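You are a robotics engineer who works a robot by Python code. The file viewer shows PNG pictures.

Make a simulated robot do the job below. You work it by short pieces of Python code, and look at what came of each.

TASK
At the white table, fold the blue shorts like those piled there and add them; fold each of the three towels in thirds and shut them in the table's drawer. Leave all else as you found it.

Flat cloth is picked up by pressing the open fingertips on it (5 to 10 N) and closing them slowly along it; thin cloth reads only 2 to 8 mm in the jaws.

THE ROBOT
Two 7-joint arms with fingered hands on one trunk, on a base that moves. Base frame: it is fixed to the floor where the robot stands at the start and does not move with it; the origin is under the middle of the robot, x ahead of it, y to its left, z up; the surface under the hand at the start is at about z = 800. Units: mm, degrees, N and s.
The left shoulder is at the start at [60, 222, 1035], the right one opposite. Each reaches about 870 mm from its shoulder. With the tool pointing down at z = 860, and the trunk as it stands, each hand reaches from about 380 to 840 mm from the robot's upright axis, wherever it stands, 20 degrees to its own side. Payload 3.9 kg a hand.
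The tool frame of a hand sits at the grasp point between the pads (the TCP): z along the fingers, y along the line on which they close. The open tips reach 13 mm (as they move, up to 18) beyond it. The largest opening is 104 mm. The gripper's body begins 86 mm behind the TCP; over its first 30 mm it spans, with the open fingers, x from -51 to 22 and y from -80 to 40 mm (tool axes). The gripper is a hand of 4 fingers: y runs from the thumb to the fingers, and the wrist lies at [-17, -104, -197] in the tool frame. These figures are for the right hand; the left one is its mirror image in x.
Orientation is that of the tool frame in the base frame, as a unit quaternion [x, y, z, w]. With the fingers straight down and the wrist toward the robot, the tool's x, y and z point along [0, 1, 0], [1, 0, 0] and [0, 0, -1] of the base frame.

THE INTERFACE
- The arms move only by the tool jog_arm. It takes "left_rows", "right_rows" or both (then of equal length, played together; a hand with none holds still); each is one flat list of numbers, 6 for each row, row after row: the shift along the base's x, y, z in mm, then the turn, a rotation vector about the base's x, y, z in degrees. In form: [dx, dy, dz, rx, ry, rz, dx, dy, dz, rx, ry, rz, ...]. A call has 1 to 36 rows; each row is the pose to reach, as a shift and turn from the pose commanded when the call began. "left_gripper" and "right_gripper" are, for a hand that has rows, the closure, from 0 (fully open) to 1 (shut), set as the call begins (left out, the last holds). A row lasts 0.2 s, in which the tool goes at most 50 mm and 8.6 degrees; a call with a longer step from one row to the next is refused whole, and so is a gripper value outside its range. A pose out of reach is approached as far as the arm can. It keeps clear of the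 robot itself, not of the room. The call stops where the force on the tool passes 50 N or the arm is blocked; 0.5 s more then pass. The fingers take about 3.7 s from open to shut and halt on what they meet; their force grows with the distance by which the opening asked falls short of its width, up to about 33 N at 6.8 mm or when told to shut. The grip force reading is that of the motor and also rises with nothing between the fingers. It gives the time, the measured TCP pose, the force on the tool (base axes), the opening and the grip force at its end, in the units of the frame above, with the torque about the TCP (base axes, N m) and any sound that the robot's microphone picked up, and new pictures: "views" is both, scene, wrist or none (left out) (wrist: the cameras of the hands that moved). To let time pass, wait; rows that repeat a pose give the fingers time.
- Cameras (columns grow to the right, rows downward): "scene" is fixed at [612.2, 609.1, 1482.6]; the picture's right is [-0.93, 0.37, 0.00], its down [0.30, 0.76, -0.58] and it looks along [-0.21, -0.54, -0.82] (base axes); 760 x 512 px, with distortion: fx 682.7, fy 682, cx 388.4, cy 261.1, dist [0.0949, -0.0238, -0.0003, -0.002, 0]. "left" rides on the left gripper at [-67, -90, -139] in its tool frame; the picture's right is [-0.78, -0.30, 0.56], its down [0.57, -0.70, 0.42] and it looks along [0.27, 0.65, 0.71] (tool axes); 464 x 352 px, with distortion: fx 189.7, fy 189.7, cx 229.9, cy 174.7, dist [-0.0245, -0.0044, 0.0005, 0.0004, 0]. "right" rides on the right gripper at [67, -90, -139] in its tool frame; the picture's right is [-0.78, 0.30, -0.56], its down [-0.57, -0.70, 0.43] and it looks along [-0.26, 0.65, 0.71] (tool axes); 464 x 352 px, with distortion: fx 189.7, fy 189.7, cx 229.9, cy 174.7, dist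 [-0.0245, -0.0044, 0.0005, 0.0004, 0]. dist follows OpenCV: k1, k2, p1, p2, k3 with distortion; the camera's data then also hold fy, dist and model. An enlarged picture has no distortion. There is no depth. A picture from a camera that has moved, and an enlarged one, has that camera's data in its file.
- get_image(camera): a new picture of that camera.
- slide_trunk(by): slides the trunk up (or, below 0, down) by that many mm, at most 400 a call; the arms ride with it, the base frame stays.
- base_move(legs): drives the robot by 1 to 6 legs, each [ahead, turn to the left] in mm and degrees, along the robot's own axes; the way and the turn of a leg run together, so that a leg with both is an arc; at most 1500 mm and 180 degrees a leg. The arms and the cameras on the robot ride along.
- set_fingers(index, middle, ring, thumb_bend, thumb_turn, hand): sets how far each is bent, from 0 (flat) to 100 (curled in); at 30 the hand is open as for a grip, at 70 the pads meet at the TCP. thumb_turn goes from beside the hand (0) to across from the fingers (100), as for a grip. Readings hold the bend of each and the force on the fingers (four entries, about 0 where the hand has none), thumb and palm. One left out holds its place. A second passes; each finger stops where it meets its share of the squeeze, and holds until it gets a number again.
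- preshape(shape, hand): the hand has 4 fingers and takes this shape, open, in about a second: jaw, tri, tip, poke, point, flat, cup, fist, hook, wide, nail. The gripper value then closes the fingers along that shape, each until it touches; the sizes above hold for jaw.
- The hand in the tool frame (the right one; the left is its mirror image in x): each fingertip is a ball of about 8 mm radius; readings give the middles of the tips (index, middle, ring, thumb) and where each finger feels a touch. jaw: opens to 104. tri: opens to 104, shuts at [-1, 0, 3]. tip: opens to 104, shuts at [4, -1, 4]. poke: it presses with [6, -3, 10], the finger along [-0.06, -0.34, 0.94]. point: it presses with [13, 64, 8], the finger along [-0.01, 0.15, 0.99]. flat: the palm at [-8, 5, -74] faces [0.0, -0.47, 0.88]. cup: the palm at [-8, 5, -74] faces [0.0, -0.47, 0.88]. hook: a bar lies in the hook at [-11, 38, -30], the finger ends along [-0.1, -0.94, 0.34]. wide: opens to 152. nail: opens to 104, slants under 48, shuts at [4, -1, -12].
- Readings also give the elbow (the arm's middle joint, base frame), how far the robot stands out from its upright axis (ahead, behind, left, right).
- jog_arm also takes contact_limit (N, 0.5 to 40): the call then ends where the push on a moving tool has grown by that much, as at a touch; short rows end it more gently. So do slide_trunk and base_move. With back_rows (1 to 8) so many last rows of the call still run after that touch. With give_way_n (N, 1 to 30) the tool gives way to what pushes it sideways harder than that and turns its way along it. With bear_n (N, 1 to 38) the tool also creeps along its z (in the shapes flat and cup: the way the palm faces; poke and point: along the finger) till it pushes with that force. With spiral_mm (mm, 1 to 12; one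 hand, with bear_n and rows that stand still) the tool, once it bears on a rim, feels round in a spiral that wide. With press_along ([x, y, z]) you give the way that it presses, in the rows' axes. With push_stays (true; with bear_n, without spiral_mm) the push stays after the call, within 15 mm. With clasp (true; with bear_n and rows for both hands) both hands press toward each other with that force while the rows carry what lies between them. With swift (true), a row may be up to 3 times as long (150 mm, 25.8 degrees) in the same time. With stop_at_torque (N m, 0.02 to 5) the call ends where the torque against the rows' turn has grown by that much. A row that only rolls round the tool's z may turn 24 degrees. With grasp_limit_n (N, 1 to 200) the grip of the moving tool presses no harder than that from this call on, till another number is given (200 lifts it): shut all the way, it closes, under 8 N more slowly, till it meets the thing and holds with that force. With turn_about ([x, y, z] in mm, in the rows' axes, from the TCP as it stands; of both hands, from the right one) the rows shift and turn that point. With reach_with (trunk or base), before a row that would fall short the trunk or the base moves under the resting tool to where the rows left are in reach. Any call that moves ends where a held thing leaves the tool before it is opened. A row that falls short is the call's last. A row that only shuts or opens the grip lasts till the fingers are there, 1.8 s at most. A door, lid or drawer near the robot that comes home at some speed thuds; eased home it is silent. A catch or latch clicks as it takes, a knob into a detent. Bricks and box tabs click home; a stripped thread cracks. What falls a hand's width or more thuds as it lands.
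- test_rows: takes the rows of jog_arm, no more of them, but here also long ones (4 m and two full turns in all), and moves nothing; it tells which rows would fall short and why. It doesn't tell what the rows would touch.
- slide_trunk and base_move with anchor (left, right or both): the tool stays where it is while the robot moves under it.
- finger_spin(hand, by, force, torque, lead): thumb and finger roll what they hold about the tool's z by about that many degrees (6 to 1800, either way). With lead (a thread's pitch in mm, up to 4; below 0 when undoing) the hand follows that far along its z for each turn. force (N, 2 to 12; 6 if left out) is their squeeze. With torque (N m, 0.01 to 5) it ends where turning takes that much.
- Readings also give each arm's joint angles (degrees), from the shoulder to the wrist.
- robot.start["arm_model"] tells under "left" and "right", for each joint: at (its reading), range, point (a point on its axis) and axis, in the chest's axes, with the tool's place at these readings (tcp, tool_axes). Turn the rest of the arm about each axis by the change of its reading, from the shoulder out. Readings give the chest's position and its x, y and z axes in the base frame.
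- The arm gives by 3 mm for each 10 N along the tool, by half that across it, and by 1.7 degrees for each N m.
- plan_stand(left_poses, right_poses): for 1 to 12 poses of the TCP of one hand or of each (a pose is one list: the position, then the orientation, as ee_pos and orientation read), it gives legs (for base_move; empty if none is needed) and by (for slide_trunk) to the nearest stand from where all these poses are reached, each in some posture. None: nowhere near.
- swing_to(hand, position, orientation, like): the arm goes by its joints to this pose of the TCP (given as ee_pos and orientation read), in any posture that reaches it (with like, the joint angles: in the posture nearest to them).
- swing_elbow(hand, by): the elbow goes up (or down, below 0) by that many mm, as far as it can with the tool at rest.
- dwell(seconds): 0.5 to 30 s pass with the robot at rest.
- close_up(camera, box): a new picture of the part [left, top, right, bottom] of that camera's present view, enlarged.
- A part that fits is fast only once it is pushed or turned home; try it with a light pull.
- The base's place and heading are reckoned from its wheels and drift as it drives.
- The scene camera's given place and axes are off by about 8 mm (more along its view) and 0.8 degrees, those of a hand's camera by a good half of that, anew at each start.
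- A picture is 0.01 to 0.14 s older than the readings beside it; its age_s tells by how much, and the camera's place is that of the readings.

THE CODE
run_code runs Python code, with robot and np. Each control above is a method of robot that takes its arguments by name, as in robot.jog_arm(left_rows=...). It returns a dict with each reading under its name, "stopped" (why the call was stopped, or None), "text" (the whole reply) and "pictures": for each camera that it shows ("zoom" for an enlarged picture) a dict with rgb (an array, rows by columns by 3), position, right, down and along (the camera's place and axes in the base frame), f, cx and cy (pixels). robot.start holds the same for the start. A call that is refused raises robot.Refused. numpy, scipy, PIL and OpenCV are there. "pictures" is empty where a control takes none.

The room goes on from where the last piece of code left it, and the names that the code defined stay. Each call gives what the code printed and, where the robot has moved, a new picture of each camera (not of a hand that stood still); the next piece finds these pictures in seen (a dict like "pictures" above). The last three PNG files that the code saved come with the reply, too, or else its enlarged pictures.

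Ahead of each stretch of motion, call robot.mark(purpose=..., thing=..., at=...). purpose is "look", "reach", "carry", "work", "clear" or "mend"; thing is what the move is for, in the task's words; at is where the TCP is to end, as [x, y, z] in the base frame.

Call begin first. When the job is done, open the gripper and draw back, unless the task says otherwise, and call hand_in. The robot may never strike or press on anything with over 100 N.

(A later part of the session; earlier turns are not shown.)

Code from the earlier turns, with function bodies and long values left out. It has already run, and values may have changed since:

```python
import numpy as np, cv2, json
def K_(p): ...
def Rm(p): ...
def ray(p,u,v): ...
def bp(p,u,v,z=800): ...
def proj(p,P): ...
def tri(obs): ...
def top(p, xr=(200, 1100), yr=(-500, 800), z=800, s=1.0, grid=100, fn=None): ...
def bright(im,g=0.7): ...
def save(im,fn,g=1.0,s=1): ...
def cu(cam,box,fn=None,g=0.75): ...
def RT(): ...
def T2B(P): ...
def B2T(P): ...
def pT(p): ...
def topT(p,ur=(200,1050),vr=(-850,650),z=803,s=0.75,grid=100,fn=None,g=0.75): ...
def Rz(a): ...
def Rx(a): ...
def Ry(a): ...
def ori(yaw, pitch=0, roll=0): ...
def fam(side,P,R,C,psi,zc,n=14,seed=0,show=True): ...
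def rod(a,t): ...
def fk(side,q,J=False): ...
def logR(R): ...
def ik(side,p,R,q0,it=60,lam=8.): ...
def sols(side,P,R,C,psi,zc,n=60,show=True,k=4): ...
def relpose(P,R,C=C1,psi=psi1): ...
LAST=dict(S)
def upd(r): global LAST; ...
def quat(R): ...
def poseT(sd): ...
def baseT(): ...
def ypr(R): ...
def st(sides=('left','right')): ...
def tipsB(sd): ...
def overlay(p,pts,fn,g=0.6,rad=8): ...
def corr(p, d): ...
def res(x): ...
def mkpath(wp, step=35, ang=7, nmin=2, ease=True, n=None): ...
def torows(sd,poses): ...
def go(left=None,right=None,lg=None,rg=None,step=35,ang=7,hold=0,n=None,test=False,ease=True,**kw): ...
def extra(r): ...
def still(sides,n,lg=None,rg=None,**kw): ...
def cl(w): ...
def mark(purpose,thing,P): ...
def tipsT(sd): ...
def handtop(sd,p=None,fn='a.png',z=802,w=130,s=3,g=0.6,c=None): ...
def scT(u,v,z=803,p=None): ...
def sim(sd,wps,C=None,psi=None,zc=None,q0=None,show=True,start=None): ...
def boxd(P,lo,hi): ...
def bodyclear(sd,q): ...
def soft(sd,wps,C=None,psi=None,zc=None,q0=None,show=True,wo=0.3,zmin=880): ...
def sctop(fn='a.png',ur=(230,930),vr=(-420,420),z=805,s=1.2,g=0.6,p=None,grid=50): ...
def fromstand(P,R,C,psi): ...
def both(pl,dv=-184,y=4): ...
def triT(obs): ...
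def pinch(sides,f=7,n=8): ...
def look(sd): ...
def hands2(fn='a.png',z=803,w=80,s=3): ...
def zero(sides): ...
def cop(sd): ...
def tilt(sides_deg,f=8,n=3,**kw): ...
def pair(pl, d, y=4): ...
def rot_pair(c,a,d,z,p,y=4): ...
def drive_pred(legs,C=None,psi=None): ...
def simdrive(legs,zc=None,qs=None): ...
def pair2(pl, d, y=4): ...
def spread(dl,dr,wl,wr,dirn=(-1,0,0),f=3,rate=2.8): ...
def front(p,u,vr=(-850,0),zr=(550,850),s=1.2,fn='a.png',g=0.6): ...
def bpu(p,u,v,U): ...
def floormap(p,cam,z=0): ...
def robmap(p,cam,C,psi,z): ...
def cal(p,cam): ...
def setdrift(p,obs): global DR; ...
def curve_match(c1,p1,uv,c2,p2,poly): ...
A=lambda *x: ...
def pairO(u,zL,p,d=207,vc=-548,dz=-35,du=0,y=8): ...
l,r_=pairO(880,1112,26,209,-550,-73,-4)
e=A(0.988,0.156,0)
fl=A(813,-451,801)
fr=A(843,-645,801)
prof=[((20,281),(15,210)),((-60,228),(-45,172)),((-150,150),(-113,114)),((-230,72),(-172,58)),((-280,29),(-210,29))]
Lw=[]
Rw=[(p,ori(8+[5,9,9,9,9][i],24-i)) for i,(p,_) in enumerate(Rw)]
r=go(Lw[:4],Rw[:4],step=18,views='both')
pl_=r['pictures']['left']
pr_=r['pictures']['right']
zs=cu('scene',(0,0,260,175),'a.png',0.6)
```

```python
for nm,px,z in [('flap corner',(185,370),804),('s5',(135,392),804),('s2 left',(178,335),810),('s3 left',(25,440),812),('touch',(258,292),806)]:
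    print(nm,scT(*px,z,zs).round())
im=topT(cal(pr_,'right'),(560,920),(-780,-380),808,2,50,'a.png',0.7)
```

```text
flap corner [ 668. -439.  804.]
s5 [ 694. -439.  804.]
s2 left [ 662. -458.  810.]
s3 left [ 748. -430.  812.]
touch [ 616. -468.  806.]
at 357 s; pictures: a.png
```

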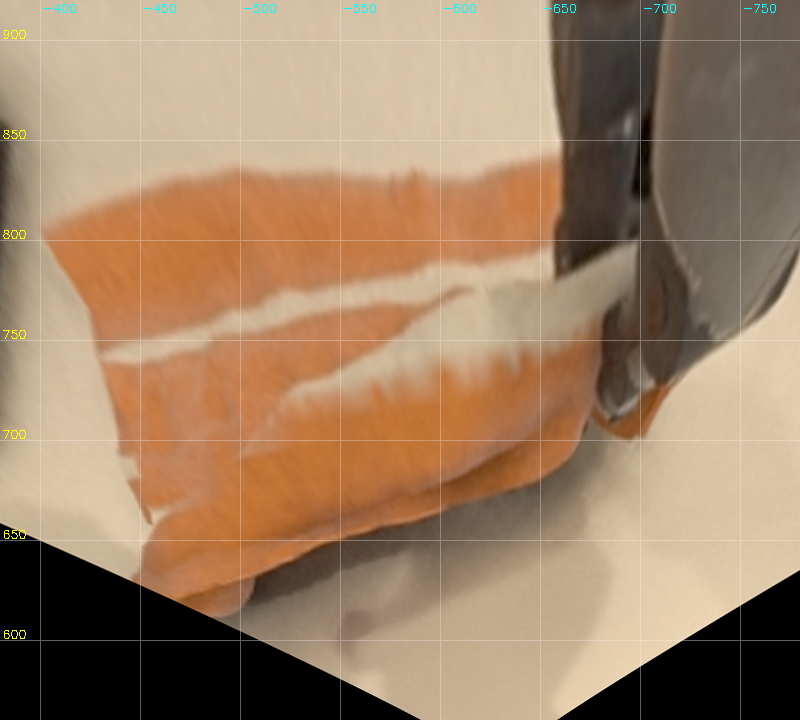

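```python
PLf=A(531,-479,830); PRf=A(632,-662,830)
mark('work','orange towel',PLf)
r=go([(PLf,ori(1,30))],[(PRf,ori(17,24))],step=14,views='both'); st()
save(r['pictures']['left']['rgb'],'b.png',0.7,1.5); save(r['pictures']['right']['rgb'],'c.png',0.7,1.5)
zs=cu('scene',(0,0,260,175),'a.png',0.6)
```

```text
> left joints allow a turn about the tool's z of: [220.0, -90.0]
  > right joints allow a turn about the tool's z of: [50.0, -320.0]
t 359.1 stopped None base [  50. -457.] -5.2 chest z 1278.9
  left [ 531.1 -479.4  830.3] ypr [ 1. 30.  0.] F [ 1.  -1.4  0.1] w 0.0 gf 33.0 ff [0.0, 0.0, 0.0, 0.1, 0.0, 0.0] elb [ 298. -141. 1050.] q [ 28.  31. -88.  96. -38. -81. 111.]
  right [ 631.9 -661.4  829.7] ypr [17. 24.  0.] F [-0.9  1.   0. ] w 0.0 gf 33.5 ff [0.0, 0.0, 0.0, 0.0, 0.1, 0.0] elb [ 146. -836. 1033.] q [  6.  34. -37.  94.  -1. -21.  37.]
at 359 s; pictures: scene, right, left, b.png, c.png, a.png
```

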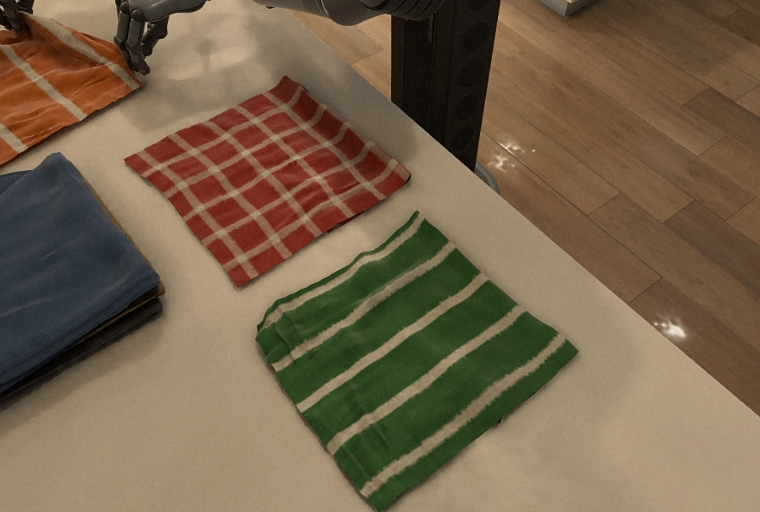

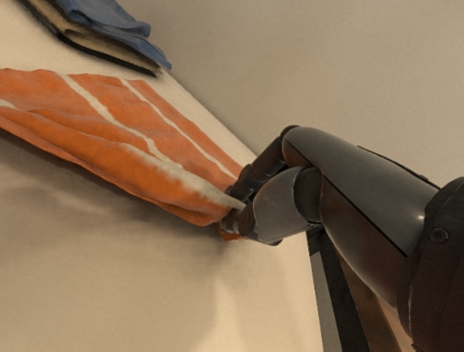

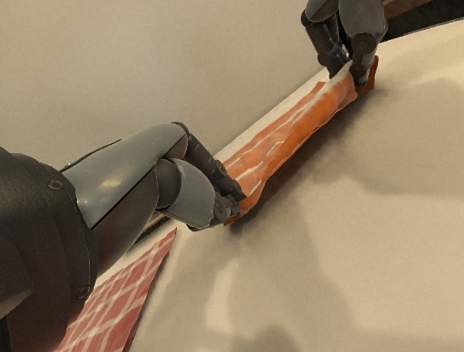

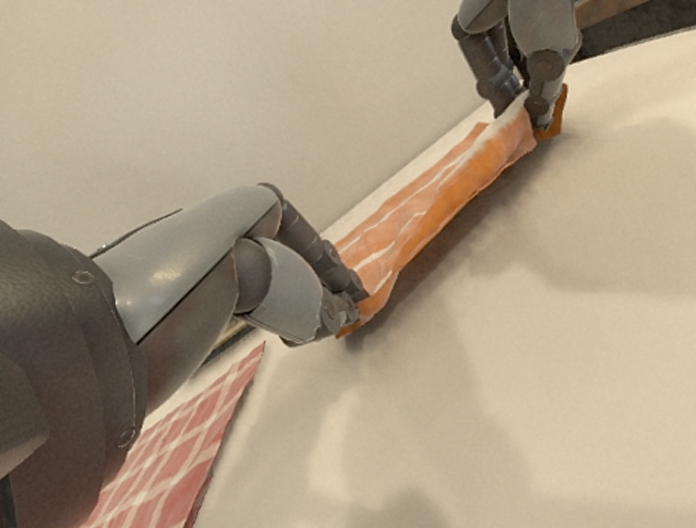

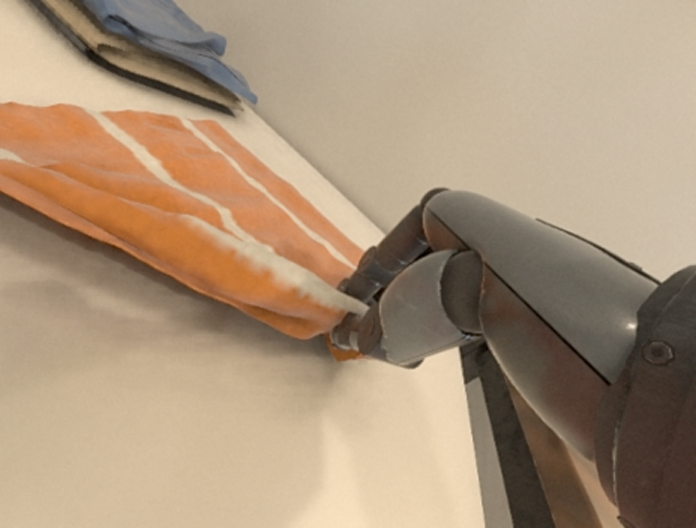

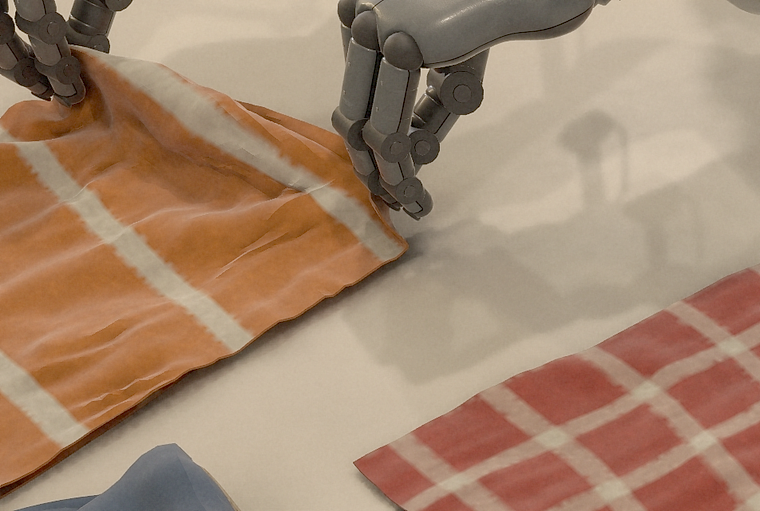

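```python
mark('clear','orange towel',A(470,-470,900))
still(['left','right'],2,lg=cl(18),rg=cl(18))
Lw=[(A(500,-476,830),ori(1,30)),(A(478,-472,850),ori(0,28)),(A(470,-460,920),ori(-2,22))]
Rw=[(A(598,-672,828),ori(17,24)),(A(560,-680,835),ori(16,24)),(A(510,-680,925),ori(10,18))]
r=go(Lw,Rw,step=20,views='both'); st()
pl_=r['pictures']['left']; pr_=r['pictures']['right']
topT(cal(pr_,'right'),(470,900),(-800,-370),806,1.8,50,'b.png',0.7); topT(cal(pl_,'left'),(470,900),(-800,-370),806,1.8,50,'c.png',0.7)
zs=cu('scene',(0,0,260,175),'a.png',0.6)
```

```text
> left joints allow a turn about the tool's z of: [220.0, -90.0]
  > right joints allow a turn about the tool's z of: [50.0, -320.0]
  > left joints allow a turn about the tool's z of: [130.0, -70.0]
  > right joints allow a turn about the tool's z of: [70.0, -50.0]
t 362.9 stopped None base [  50. -457.] -5.2 chest z 1278.8
  left [ 470.3 -460.2  920. ] ypr [-2. 22. -0.] F [0. 0. 0.] w 18.6 gf 0.0 ff [0.1, 0.0, 0.0, 0.0, 0.0, 0.0] elb [ 287.  -93. 1071.] q [ 26.  41. -85. 125. -31. -90.  97.]
  right [ 508.9 -679.6  925.4] ypr [10. 18. -0.] F [-0.1  0.1 -0.3] w 18.6 gf 0.0 ff [0.0, 0.0, 0.0, 0.1, 0.0, 0.0] elb [  44. -878. 1070.] q [-14.  46. -30. 130.  -4. -44.  42.]
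at 363 s; pictures: scene, right, left, b.png, c.png, a.png
```

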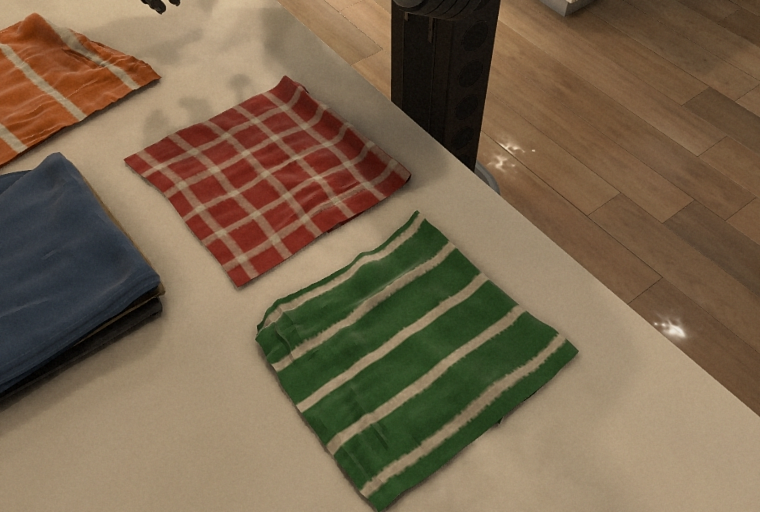

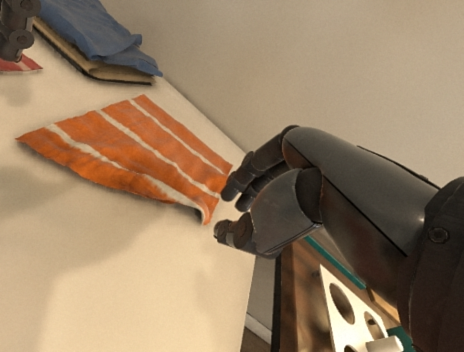

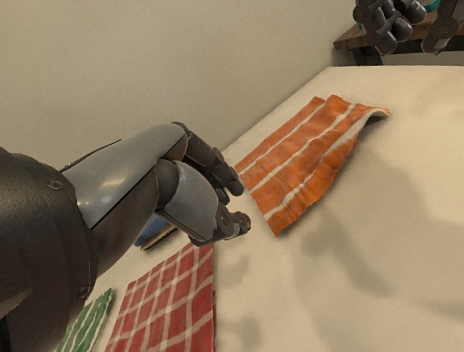

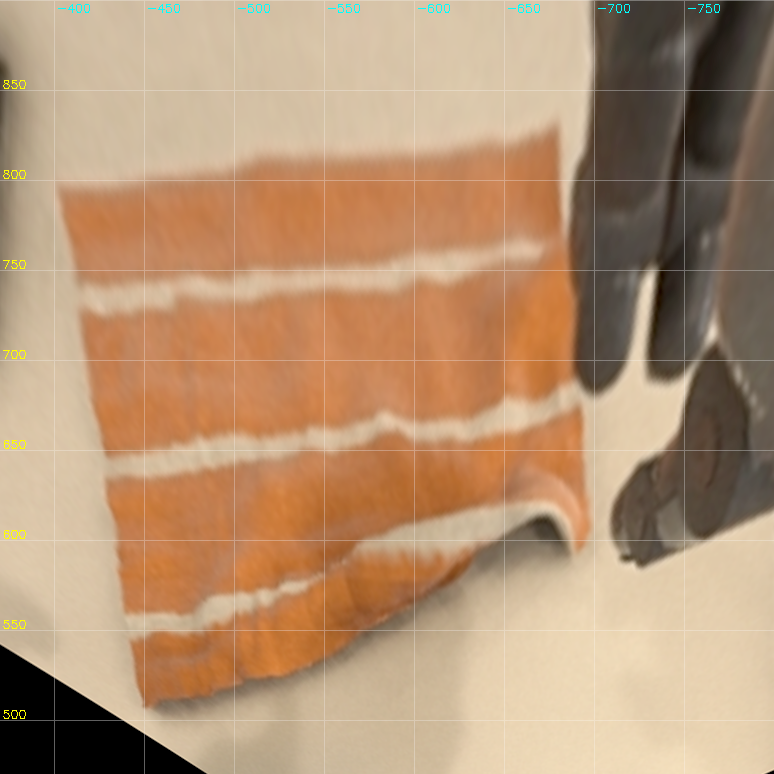

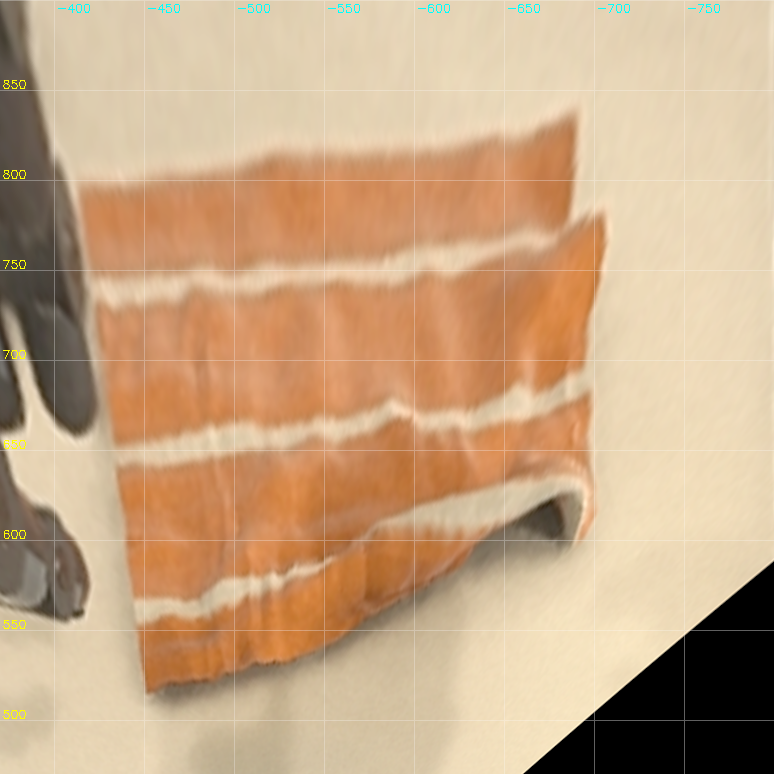

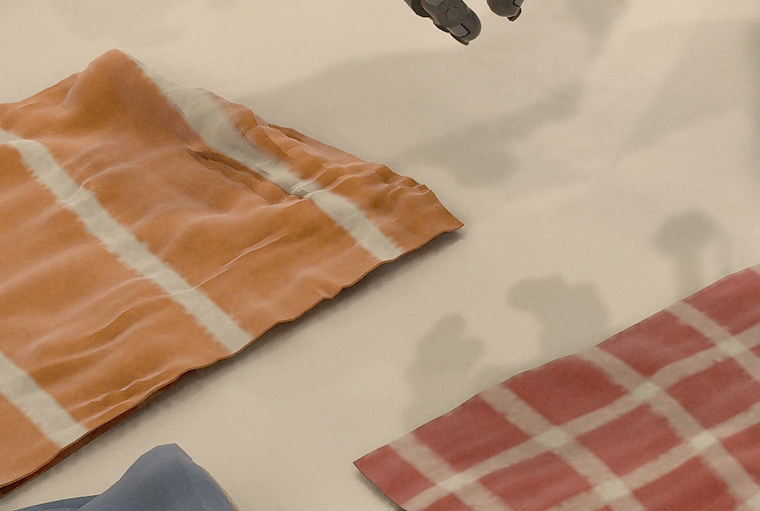

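```python
print([l for l in LAST['text'].split('\n') if l.startswith(('stands','trunk','robot x'))])
for zc,ub in [(1150,-330),(1050,-380),(950,-420)]:
  for pit in (60,75):
    print('=== zc',zc,'base',ub,'pitch',pit)
    C=A(ub,-438); dz=zc-1279
    wps=[(A(ub+520,-560,max(800,925+dz)),ori(5,35)),(A(200,-490,730),ori(0,pit)),(A(278,-490,712),ori(0,pit)),(A(120,-490,712),ori(0,pit)),(A(-30,-490,712),ori(0,pit))]
    q=sim('right',wps,C=C,psi=0,zc=zc); print('clr',bodyclear('right',q).min().round())
```

```text
['trunk travel left (down, up): [-732.0, 208.0]', 'robot x, y, heading: [175.7, -424.4, 11.0]', 'stands out: [520.0, 240.0, 440.0, 500.0]']
=== zc 1150 base -330 pitch 60
right [ 190. -560.  800.] [ 5. 35.  0.] [-16.  16. -31. 114. -44. -31.  54.] err 0 0 elb [-322. -726.  873.] wr(rob) [ 324. -156. -249.]
right [ 200. -490.  730.] [ 0. 60.  0.] [  -6.   13.  -36.   78. -123.  -45.  136.] err 0 0 elb [-269. -709.  864.] wr(rob) [ 307.  -69. -412.]
right [ 278. -490.  712.] [ 0. 60.  0.] [   8.    9.  -34.   60. -123.  -45.  142.] err 0 0 elb [-194. -689.  868.] wr(rob) [ 386.  -69. -430.]
right [ 120. -490.  712.] [ 0. 60.  0.] [ -15.   17.  -41.   83. -126.  -52.  137.] err 0 0 elb [-321. -723.  872.] wr(rob) [ 228.  -69. -430.]
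right [ -30. -490.  712.] [ 0. 60.  0.] [ -32.   24.  -49.   91. -132.  -64.  138.] err 0 0 elb [-407. -747.  911.] wr(rob) [  78.  -69. -430.]
clr 35.0
=== zc 1150 base -330 pitch 75
right [ 190. -560.  800.] [ 5. 35.  0.] [-16.  16. -31. 114. -44. -31.  54.] err 0 0 elb [-322. -726.  873.] wr(rob) [ 324. -156. -249.]
right [ 200. -490.  730.] [ 0. 75.  0.] [   1.   12.  -40.   63. -133.  -64.  149.] err 0 0 elb [-231. -703.  864.] wr(rob) [ 313.  -69. -470.]
right [ 278. -490.  712.] [ 0. 75.  0.] [  16.    6.  -36.   40. -134.  -66.  157.] err 0 0 elb [-153. -667.  879.] wr(rob) [ 391.  -69. -488.]
right [ 120. -490.  712.] [ 0. 75.  0.] [  -8.   15.  -44.   68. -135.  -70.  148.] err 0 0 elb [-282. -714.  865.] wr(rob) [ 233.  -69. -488.]
right [ -30. -490.  712.] [ 0. 75.  0.] [ -24.   20.  -51.   76. -140.  -81.  146.] err 0 0 elb [-370. -734.  890.] wr(rob) [  83.  -69. -488.]
clr 45.0
=== zc 1050 base -380 pitch 60
right [ 140. -560.  800.] [ 5. 35.  0.] [ -7.  27. -35. 130. -30. -51.  49.] err 0 0 elb [-324. -777.  784.] wr(rob) [ 324. -156. -149.]
right [ 200. -490.  730.] [ 0. 60.  0.] [  -3.   12.  -33.   90. -107.  -35.  116.] err 0 0 elb [-300. -705.  763.] wr(rob) [ 358.  -69. -312.]
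right [ 278. -490.  712.] [ 0. 60.  0.] [  11.   10.  -31.   73. -108.  -35.  124.] err 0 0 elb [-226. -695.  773.] wr(rob) [ 436.  -69. -330.]
right [ 120. -490.  712.] [ 0. 60.  0.] [ -13.   17.  -39.   98. -111.  -41.  119.] err 0 0 elb [-359. -728.  771.] wr(rob) [ 278.  -69. -330.]
right [ -30. -490.  712.] [ 0. 60.  0.] [ -31.   28.  -49.  111. -121.  -54.  122.] err 0 0 elb [-453. -767.  817.] wr(rob) [ 128.  -69. -330.]
clr 71.0
=== zc 1050 base -380 pitch 75
right [ 140. -560.  800.] [ 5. 35.  0.] [ -7.  27. -35. 130. -30. -51.  49.] err 0 0 elb [-324. -777.  784.] wr(rob) [ 324. -156. -149.]
right [ 200. -490.  730.] [ 0. 75.  0.] [   3.   16.  -37.   79. -123.  -51.  137.] err 0 0 elb [-268. -723.  769.] wr(rob) [ 363.  -69. -370.]
right [ 278. -490.  712.] [ 0. 75.  0.] [  17.   12.  -35.   60. -124.  -52.  145.] err 0 0 elb [-197. -697.  783.] wr(rob) [ 441.  -69. -388.]
right [ 120. -490.  712.] [ 0. 75.  0.] [  -7.   19.  -42.   87. -126.  -57.  136.] err 0 0 elb [-326. -739.  770.] wr(rob) [ 283.  -69. -388.]
right [ -30. -490.  712.] [ 0. 75.  0.] [ -25.   27.  -50.  100. -132.  -68.  134.] err 0 0 elb [-421. -768.  802.] wr(rob) [ 133.  -69. -388.]
clr 82.0
=== zc 950 base -420 pitch 60
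right [ 100. -560.  800.] [ 5. 35.  0.] [  7.  33. -33. 140. -17. -71.  47.] err 0 0 elb [-288. -804.  704.] wr(rob) [ 324. -156.  -49.]
right [ 200. -490.  730.] [ 0. 60.  0.] [ 10.  18. -38.  99. -75. -42.  91.] err 0 0 elb [-275. -730.  677.] wr(rob) [ 398.  -69. -212.]
right [ 278. -490.  712.] [ 0. 60.  0.] [ 21.  16. -36.  81. -78. -38. 101.] err 0 0 elb [-215. -715.  696.] wr(rob) [ 476.  -69. -230.]
right [ 120. -490.  712.] [ 0. 60.  0.] [ -2.  22. -43. 109. -83. -46.  94.] err 0 0 elb [-338. -751.  674.] wr(rob) [ 318.  -69. -230.]
right [ -30. -490.  712.] [ 0. 60.  0.] [-20.  33. -55. 125. -99. -56.  98.] err 0 0 elb [-440. -793.  706.] wr(rob) [ 168.  -69. -230.]
clr 22.0
=== zc 950 base -420 pitch 75
right [ 100. -560.  800.] [ 5. 35.  0.] [  7.  33. -33. 140. -17. -71.  47.] err 0 0 elb [-288. -804.  704.] wr(rob) [ 324. -156.  -49.]
right [ 200. -490.  730.] [ 0. 75.  0.] [  11.   20.  -38.   90. -104.  -46.  120.] err 0 0 elb [-268. -740.  682.] wr(rob) [ 403.  -69. -270.]
right [ 278. -490.  712.] [ 0. 75.  0.] [  24.   17.  -38.   71. -106.  -46.  130.] err 0 0 elb [-204. -720.  703.] wr(rob) [ 481.  -69. -288.]
right [ 120. -490.  712.] [ 0. 75.  0.] [   0.   24.  -43.  100. -107.  -51.  119.] err 0 0 elb [-327. -760.  678.] wr(rob) [ 323.  -69. -288.]
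right [ -30. -490.  712.] [ 0. 75.  0.] [ -18.   33.  -53.  116. -117.  -62.  117.] err 0 0 elb [-426. -796.  703.] wr(rob) [ 173.  -69. -288.]
clr 70.0
at 363 s; pictures: none, as the robot has not moved
```

```python
print(drive_pred([(-400,5.2)]))
mark('reach','drawer',A(200,-480,725))
r=upd(robot.base_move(legs=[[-400,5.2]])); extra(r); st()
pl_=look('left'); pr_=look('right')
save(pl_['rgb'],'a.png',0.7,2); save(pr_['rgb'],'b.png',0.7,2)
```

```text
(array([-349., -438.]), np.float64(0.0))
t 365.5 stopped None base [-338. -443.] 0.5 chest z 1278.9
  left [  77.  -405.5  919.5] ypr [ 4. 22. -0.] F [ 0.3 -0.1  0. ] w 18.6 gf 0.0 ff [0.0, 0.1, 0.0, 0.0, 0.1, 0.0] elb [-142.  -58. 1071.] q [ 26.  41. -84. 124. -31. -90.  97.]
  right [ 136.3 -621.1  924.2] ypr [16. 18. -0.] F [ 0.2 -0.1  0. ] w 18.6 gf 0.0 ff [0.0, 0.0, 0.0, 0.1, 0.1, 0.0] elb [-309. -863. 1071.] q [-14.  46. -30. 130.  -4. -44.  42.]
at 365 s; pictures: scene, right, left, a.png, b.png
```

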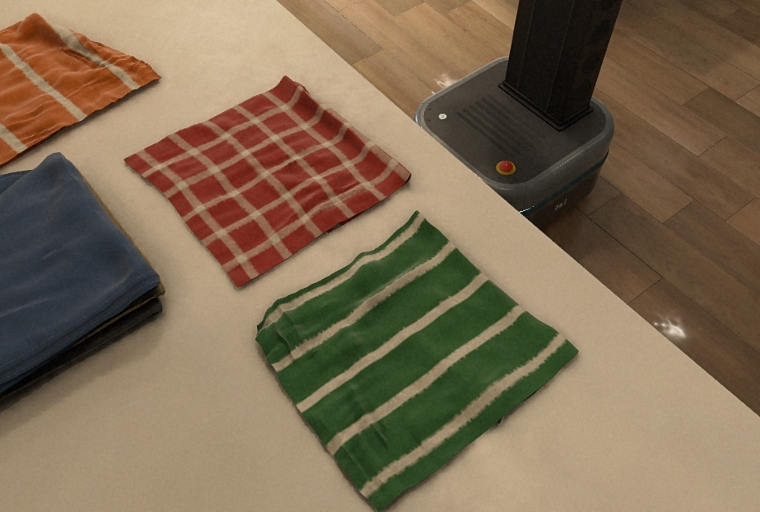

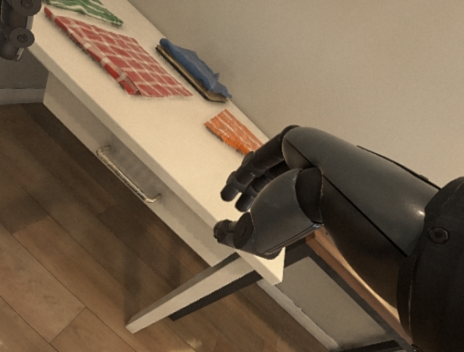

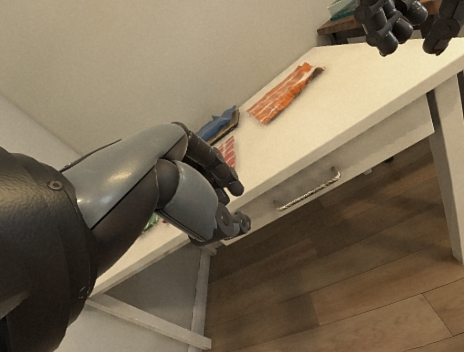

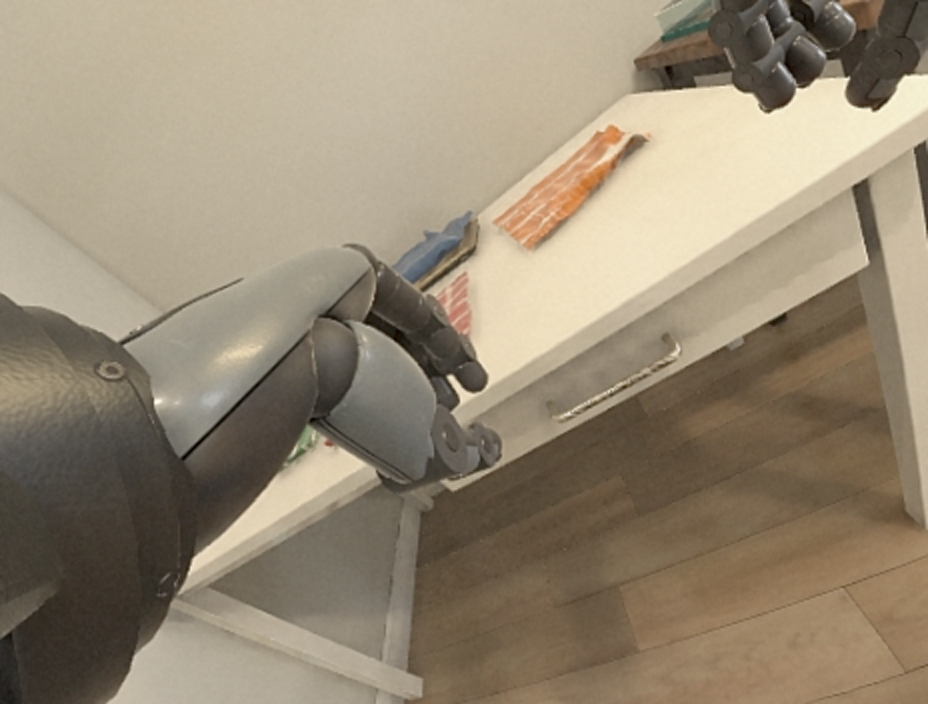

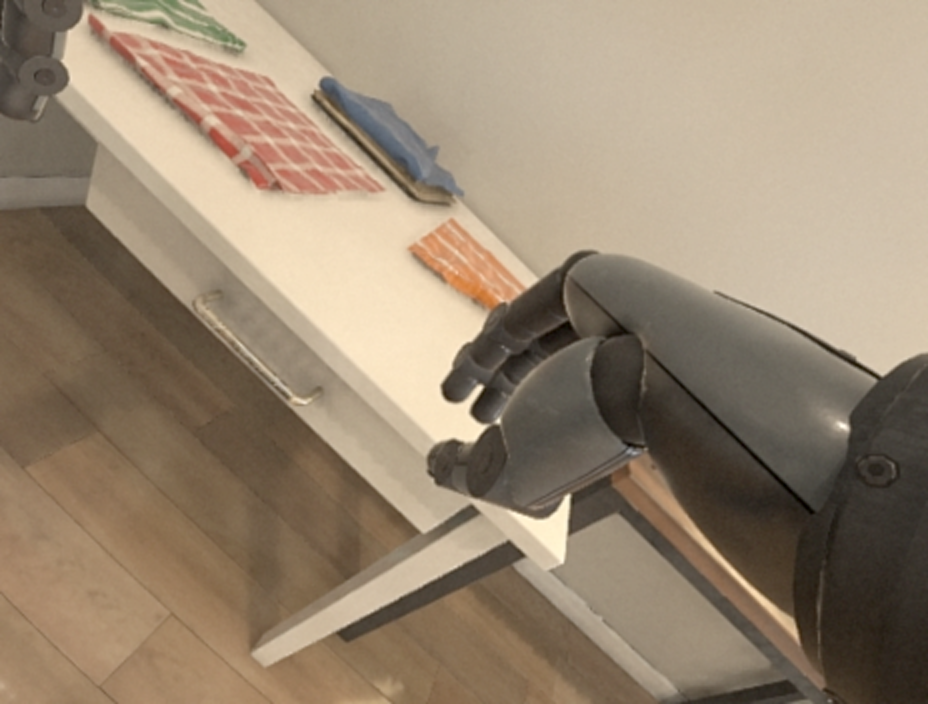

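```python
zl=cu('left',(262,150,352,222),'a.png',0.7); zr=cu('right',(85,135,175,207),'b.png',0.7)
print('drawer BL',triT([('left',pl_,453/2,491/2),('right',pr_,86/2,205/2)]))
print('drawer BR',triT([('left',pl_,868/2,264/2),('right',pr_,422/2,533/2)]))
print('orange NL',triT([('left',pl_,530/2,249/2),('right',pr_,409/2,248/2)]))
```

```text
drawer BL (array([ 266., -206.,  689.]), array([0.3, 0.3]))
drawer BR (array([ 279., -714.,  673.]), array([1.2, 1.2]))
orange NL (array([ 490., -455.,  816.]), array([2.3, 2.3]))
at 365 s; pictures: a.png, b.png
```

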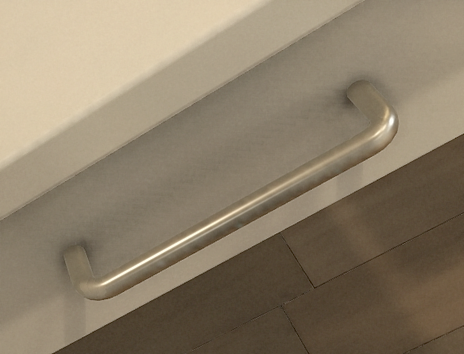

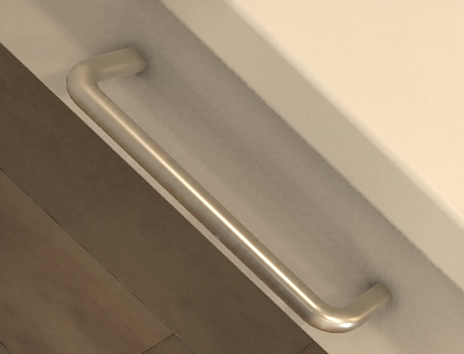

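```python
for nm,l,r_ in [('foot L',(74,252),(137,58)),('foot R',(358,90),(384,292)),('bend L',(92,288),(80,80)),('bend R',(386,128),(335,320))]:
    print(nm,triT([('left',zl,*l),('right',zr,*r_)]))
Lw=[(A(130,-330,840),ori(0,22)),(A(190,-250,905),ori(-12,20))]
Rw=[(A(140,-560,742),ori(8,42)),(A(165,-475,730),ori(0,68))]
q=sim('left',Lw,zc=1100); print(bodyclear('left',q).min()); q=sim('right',Rw+[(A(260,-465,725),ori(0,68)),(A(-40,-465,725),ori(0,68))],zc=1100); print(bodyclear('right',q).min())
```

```text
foot L (array([ 279., -382.,  725.]), array([0.4, 0.4]))
foot R (array([ 286., -524.,  718.]), array([0.5, 0.5]))
bend L (array([ 251., -386.,  725.]), array([1., 1.]))
bend R (array([ 257., -522.,  718.]), array([0.6, 0.6]))
left [ 130. -330.  840.] [ 0. 22.  0.] [ 29.  63. -69. 141. -12. -80.  90.] err 0 0 elb [-145.   17.  980.] wr(rob) [ 299.  127. -117.]
left [ 190. -250.  905.] [-12.  20.   0.] [ 10.  70. -27. 139.  20. -57.  58.] err 0 0 elb [-210.   46.  996.] wr(rob) [372. 240. -46.]
201.07195076859364
right [ 140. -560.  742.] [ 8. 42.  0.] [-33.   1. -24. 113. -59.  -6.  51.] err 0 0 elb [-404. -648.  842.] wr(rob) [ 272. -165. -282.]
right [ 165. -475.  730.] [ 0. 68.  0.] [-30. -20. -28.  92.   1.  35. -30.] err 0 0 elb [-367. -547.  853.] wr(rob) [ 282.  -51. -393.]
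right [ 260. -465.  725.] [ 0. 68.  0.] [ -9. -21. -19.  79.  14.  33. -37.] err 0 0 elb [-277. -554.  832.] wr(rob) [ 377.  -42. -398.]
right [ -40. -465.  725.] [ 0. 68.  0.] [-58.  -2. -46. 103.   4.  55. -35.] err 0 0 elb [-500. -600.  925.] wr(rob) [  77.  -40. -398.]
-37.59761226899147
at 365 s; pictures: none, as the robot has not moved
```

```python
for zc in (1090,1050):
    print('== ',zc)
    Rw=[(A(140,-540,745),ori(-4,26)),(A(150,-480,745),ori(-8,48)),(A(170,-465,728),ori(-3,68))]
    q=sim('right',Rw+[(A(275,-462,715),ori(0,68)),(A(120,-462,715),ori(0,68)),(A(-40,-462,715),ori(0,68))],zc=zc); print(bodyclear('right',q).min())
```

```text
==  1090
right [ 140. -540.  745.] [-4. 26.  0.] [-15.  17. -41. 120. -46. -55.  57.] err 0 0 elb [-323. -730.  812.] wr(rob) [ 297. -104. -214.]
right [ 150. -480.  745.] [-8. 48.  0.] [-12.  12. -46. 101. -89. -52.  94.] err 0 0 elb [-312. -705.  805.] wr(rob) [ 272.  -26. -291.]
right [ 170. -465.  728.] [-3. 68.  0.] [  -0.   18.  -51.   82. -110.  -62.  125.] err 0 0 elb [-249. -731.  807.] wr(rob) [ 286.  -30. -385.]
right [ 275. -462.  715.] [ 0. 68.  0.] [  15.   14.  -47.   64. -109.  -56.  135.] err 0 0 elb [-168. -707.  819.] wr(rob) [ 392.  -39. -398.]
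right [ 120. -462.  715.] [ 0. 68.  0.] [  -5.   21.  -55.   86. -113.  -64.  127.] err 0 0 elb [-275. -749.  812.] wr(rob) [ 237.  -38. -398.]
right [ -40. -462.  715.] [ 0. 68.  0.] [ -20.   28.  -65.   94. -123.  -77.  126.] err 0 0 elb [-362. -773.  836.] wr(rob) [  77.  -37. -398.]
37.49832462046936
==  1050
right [ 140. -540.  745.] [-4. 26.  0.] [-11.  19. -43. 126. -41. -63.  55.] err 0 0 elb [-302. -742.  772.] wr(rob) [ 297. -104. -174.]
right [ 150. -480.  745.] [-8. 48.  0.] [ -9.  15. -49. 107. -81. -57.  86.] err 0 0 elb [-297. -718.  766.] wr(rob) [ 272.  -26. -251.]
right [ 170. -465.  728.] [-3. 68.  0.] [   1.   21.  -53.   90. -103.  -62.  117.] err 0 0 elb [-244. -746.  772.] wr(rob) [ 286.  -30. -345.]
right [ 275. -462.  715.] [ 0. 68.  0.] [  15.   17.  -49.   73. -101.  -55.  127.] err 0 0 elb [-166. -725.  783.] wr(rob) [ 392.  -39. -358.]
right [ 120. -462.  715.] [ 0. 68.  0.] [  -4.   25.  -57.   94. -107.  -64.  120.] err 0 0 elb [-270. -765.  777.] wr(rob) [ 237.  -38. -358.]
right [ -40. -462.  715.] [ 0. 68.  0.] [ -19.   32.  -68.  103. -119.  -77.  119.] err 0 0 elb [-354. -790.  801.] wr(rob) [  77.  -37. -358.]
39.66030251403518
at 365 s; pictures: none, as the robot has not moved
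```

```python
r=upd(robot.slide_trunk(by=-210)); extra(r)
Lw=[(A(110,-350,780),ori(0,22)),(A(150,-290,850),ori(-6,20)),(A(185,-240,900),ori(-12,18))]
Rw=[(A(140,-545,735),ori(-2,26)),(A(150,-485,738),ori(-7,48)),(A(180,-465,730),ori(-2,68))]
r=go(Lw,Rw,test=True)
```

```text
11 rows: every row is in reach
left fingertips at the last pose, as now bent (base frame): [[263.0, -185.0, 900.0], [261.0, -167.0, 900.0], [259.0, -147.0, 904.0], [229.0, -180.0, 890.0]]
right fingertips at the last pose, as now bent (base frame): [[311.0, -386.0, 744.0], [315.0, -405.0, 744.0], [317.0, -425.0, 745.0], [299.0, -397.0, 711.0]]
at 369 s; pictures: scene, right, left
```

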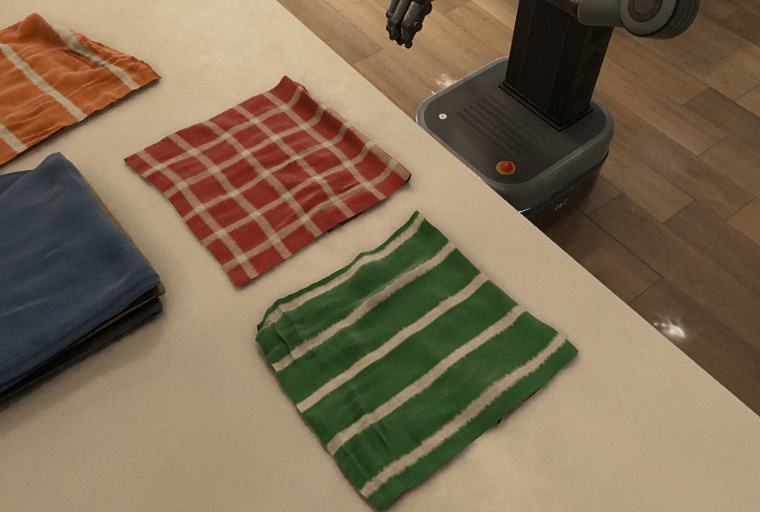

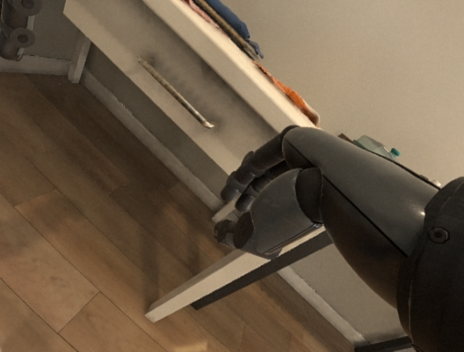

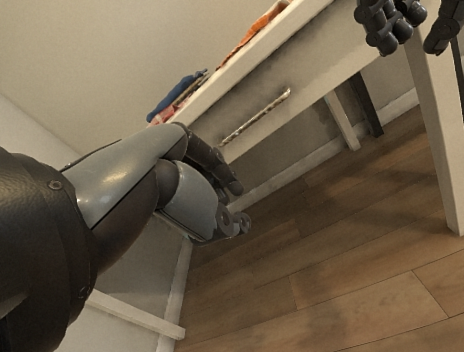

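```python
zl2=cu('left',(210,80,300,152),'a.png',0.7); zr2=cu('right',(130,50,225,135),'b.png',0.7)
```

```text
at 369 s; pictures: a.png, b.png
```

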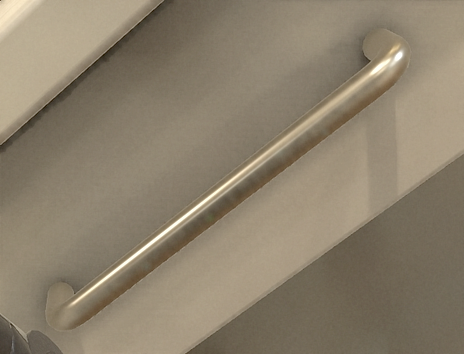

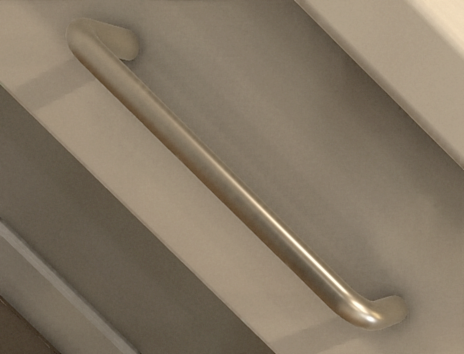

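```python
obs={'foot L':[(74,252),(137,58),(61,295),(126,46)],'foot R':[(358,90),(384,292),(378,44),(393,308)],'bend L':[(92,288),(80,80),(62,317),(82,36)],'bend R':[(386,128),(335,320),(396,54),(364,315)]}
for nm,o in obs.items():
    print(nm,'L',triT([('left',zl,*o[0]),('left',zl2,*o[2])]),'R',triT([('right',zr,*o[1]),('right',zr2,*o[3])]),'all',triT([('left',zl,*o[0]),('left',zl2,*o[2]),('right',zr,*o[1]),('right',zr2,*o[3])]))
mark('reach','drawer',A(270,-458,715))
r=go(Lw,Rw,rg=cl(40),views='both'); st()
zr3=cu('right',(90,60,330,300),'a.png',0.7); save(r['pictures']['left']['rgb'],'b.png',0.7,2)
```

```text
foot L L (array([ 300., -376.,  707.]), array([0.6, 0.6])) R (array([ 293., -372.,  709.]), array([0.3, 0.3])) all (array([ 291., -376.,  711.]), array([3.4, 2.3, 2.6, 1.9]))
foot R L (array([ 298., -525.,  708.]), array([0.4, 0.4])) R (array([ 295., -523.,  708.]), array([0.4, 0.4])) all (array([ 294., -524.,  709.]), array([2.1, 0.5, 1.3, 1. ]))
bend L L (array([ 270., -379.,  708.]), array([0.8, 0.8])) R (array([ 262., -377.,  711.]), array([0.8, 0.8])) all (array([ 262., -380.,  712.]), array([3.4, 1.8, 2.5, 1. ]))
bend R L (array([ 266., -523.,  711.]), array([0.3, 0.3])) R (array([ 264., -522.,  709.]), array([1.3, 1.3])) all (array([ 263., -523.,  711.]), array([1.5, 0.7, 1.9, 1.5]))
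  > left joints allow a turn about the tool's z of: [230.0, -60.0]
  > right joints allow a turn about the tool's z of: [60.0, -60.0]
t 371.4 stopped None base [-339. -443.] 0.5 chest z 1069.5
  left [ 185.3 -239.7  898.6] ypr [-12.  18.  -0.] F [ 0.1 -0.1  0.1] w 18.6 gf 0.1 ff [0.0, 0.0, 0.0, 0.1, 0.0, 0.0] elb [-210.   51.  975.] q [ 10.  71. -20. 141.  29. -61.  54.]
  right [ 180.1 -465.5  729.7] ypr [-2. 68. -0.] F [ 0.1 -0.   0. ] w 39.4 gf 0.0 ff [0.0, 0.1, 0.0, 0.0, 0.0, 0.0] elb [-244. -738.  789.] q [   1.   19.  -50.   86. -107.  -60.  122.]
at 371 s; pictures: scene, right, left, a.png, b.png
```

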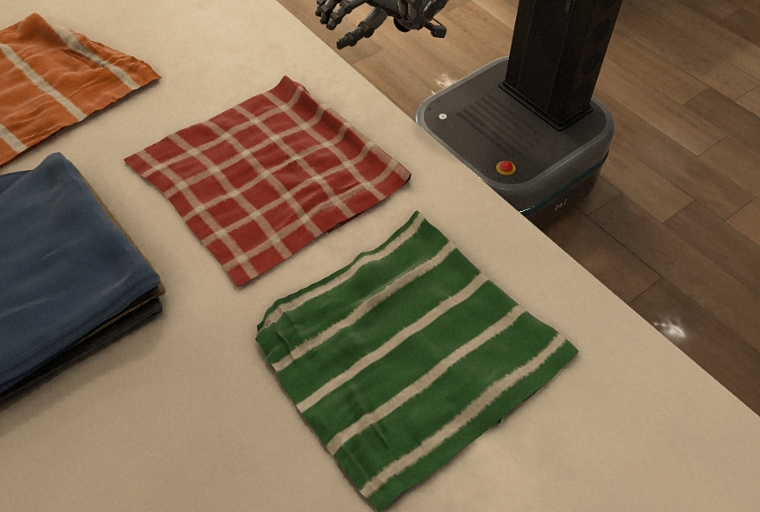

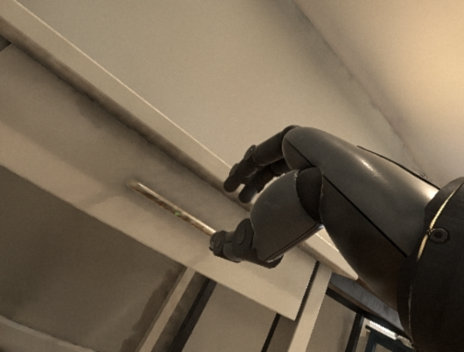

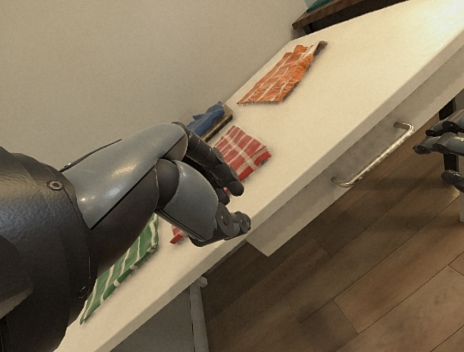

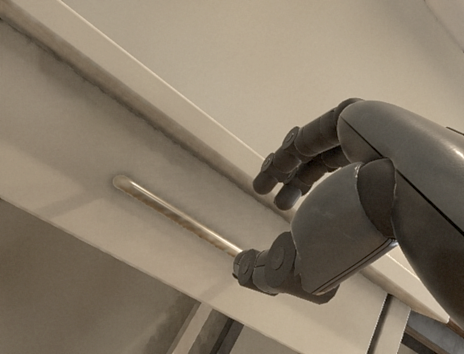

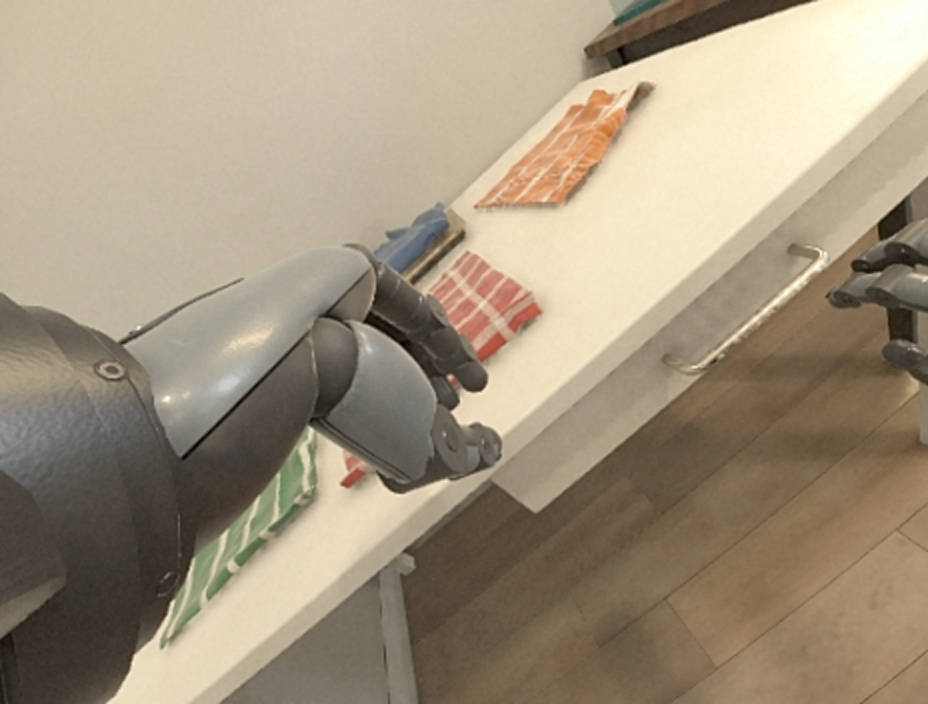

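```python
print(proj(cal(zr3,'right'),T2B(A(264,-380,710))), bpu(cal(zr3,'right'),121,182,264).round(), bpu(cal(zr3,'right'),200,230,261).round())
Rh=ori(0,74); H=A(268,-447,708)
mark('reach','drawer',H)
r=go(None,[(H-Rh[:,2]*45,Rh)],rg=cl(34),step=25,views='none')
r=go(None,[(H,Rh)],step=5,contact_limit=6,views='both'); st(['right'])
zr3=cu('right',(130,100,330,300),'a.png',0.6); zl3=cu('left',(320,90,464,220),'b.png',0.7)
```

```text
[[126.6 182.7]] [ 264. -376.  708.] [ 261. -451.  709.]
  > right joints allow a turn about the tool's z of: [50.0, -340.0]
  > right joints allow a turn about the tool's z of: [40.0, -350.0]
t 375.0 stopped None base [-339. -443.] 0.5 chest z 1069.5
  right [ 267.1 -448.2  707.8] ypr [ 0. 74. -0.] F [ 0.1 -0.   0.3] w 34.9 gf 0.0 ff [0.0, 0.0, 0.1, 0.0, 0.0, 0.0] elb [-158. -699.  801.] q [  17.   12.  -50.   60. -111.  -63.  137.]
at 375 s; pictures: scene, right, a.png, b.png
```

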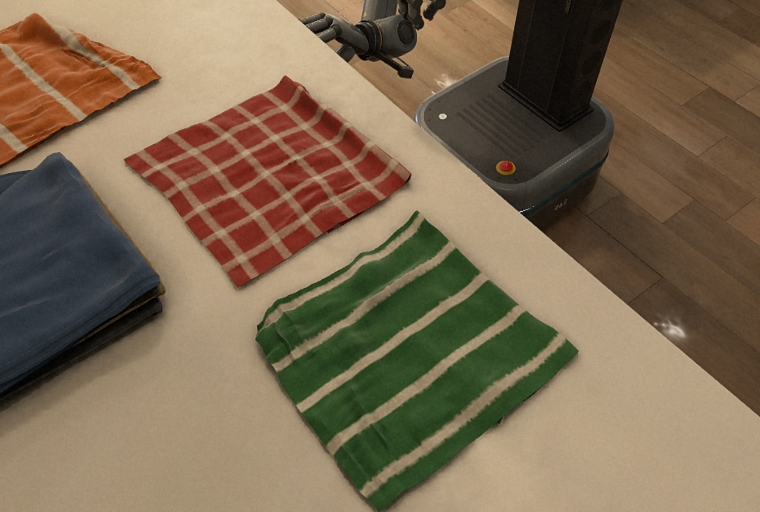

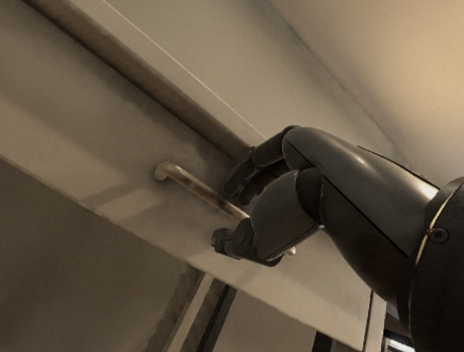

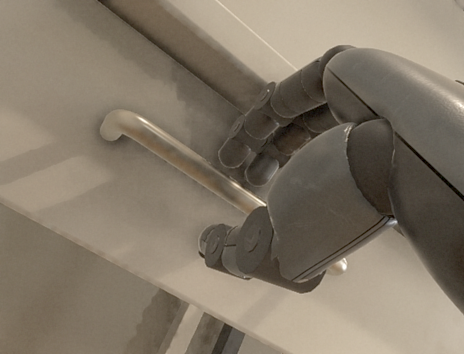

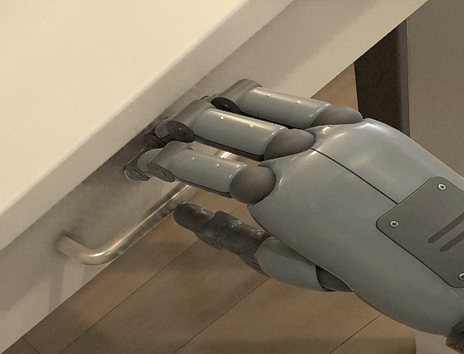

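```python
r=go(None,[(H+A(3,0,0),Rh)],rg=1,n=2,hold=6,views='none'); st(['right'])
mark('work','drawer',H+A(-60,0,0))
r=go(None,[(H+A(-60,0,0),Rh)],step=5,contact_limit=38,views='both'); st(['right'])
save(look('left')['rgb'],'a.png',0.7,2)
```

```text
> right joints allow a turn about the tool's z of: [40.0, -350.0]
t 377.0 stopped None base [-339. -443.] 0.5 chest z 1069.3
  right [ 272.5 -447.1  705.4] ypr [ 0. 74. -0.] F [2.7 0.5 0.6] w 0.6 gf 32.8 ff [5.5, 0.1, 1.1, 0.0, 12.9, 0.1] elb [-154. -697.  802.] q [  18.   12.  -50.   59. -111.  -63.  138.]
  > right joints allow a turn about the tool's z of: [70.0, -320.0]
t 380.4 stopped None base [-338. -443.] 0.5 chest z 1069.6
  right [ 212.2 -447.   704.1] ypr [ 0. 73. -0.] F [10.3  3.3 -5.8] w 0.0 gf 33.1 ff [15.7, 0.0, 4.5, 0.1, 30.8, 0.0] elb [-197. -718.  792.] q [  10.   16.  -53.   70. -112.  -65.  133.]
at 380 s; pictures: scene, right, a.png
```

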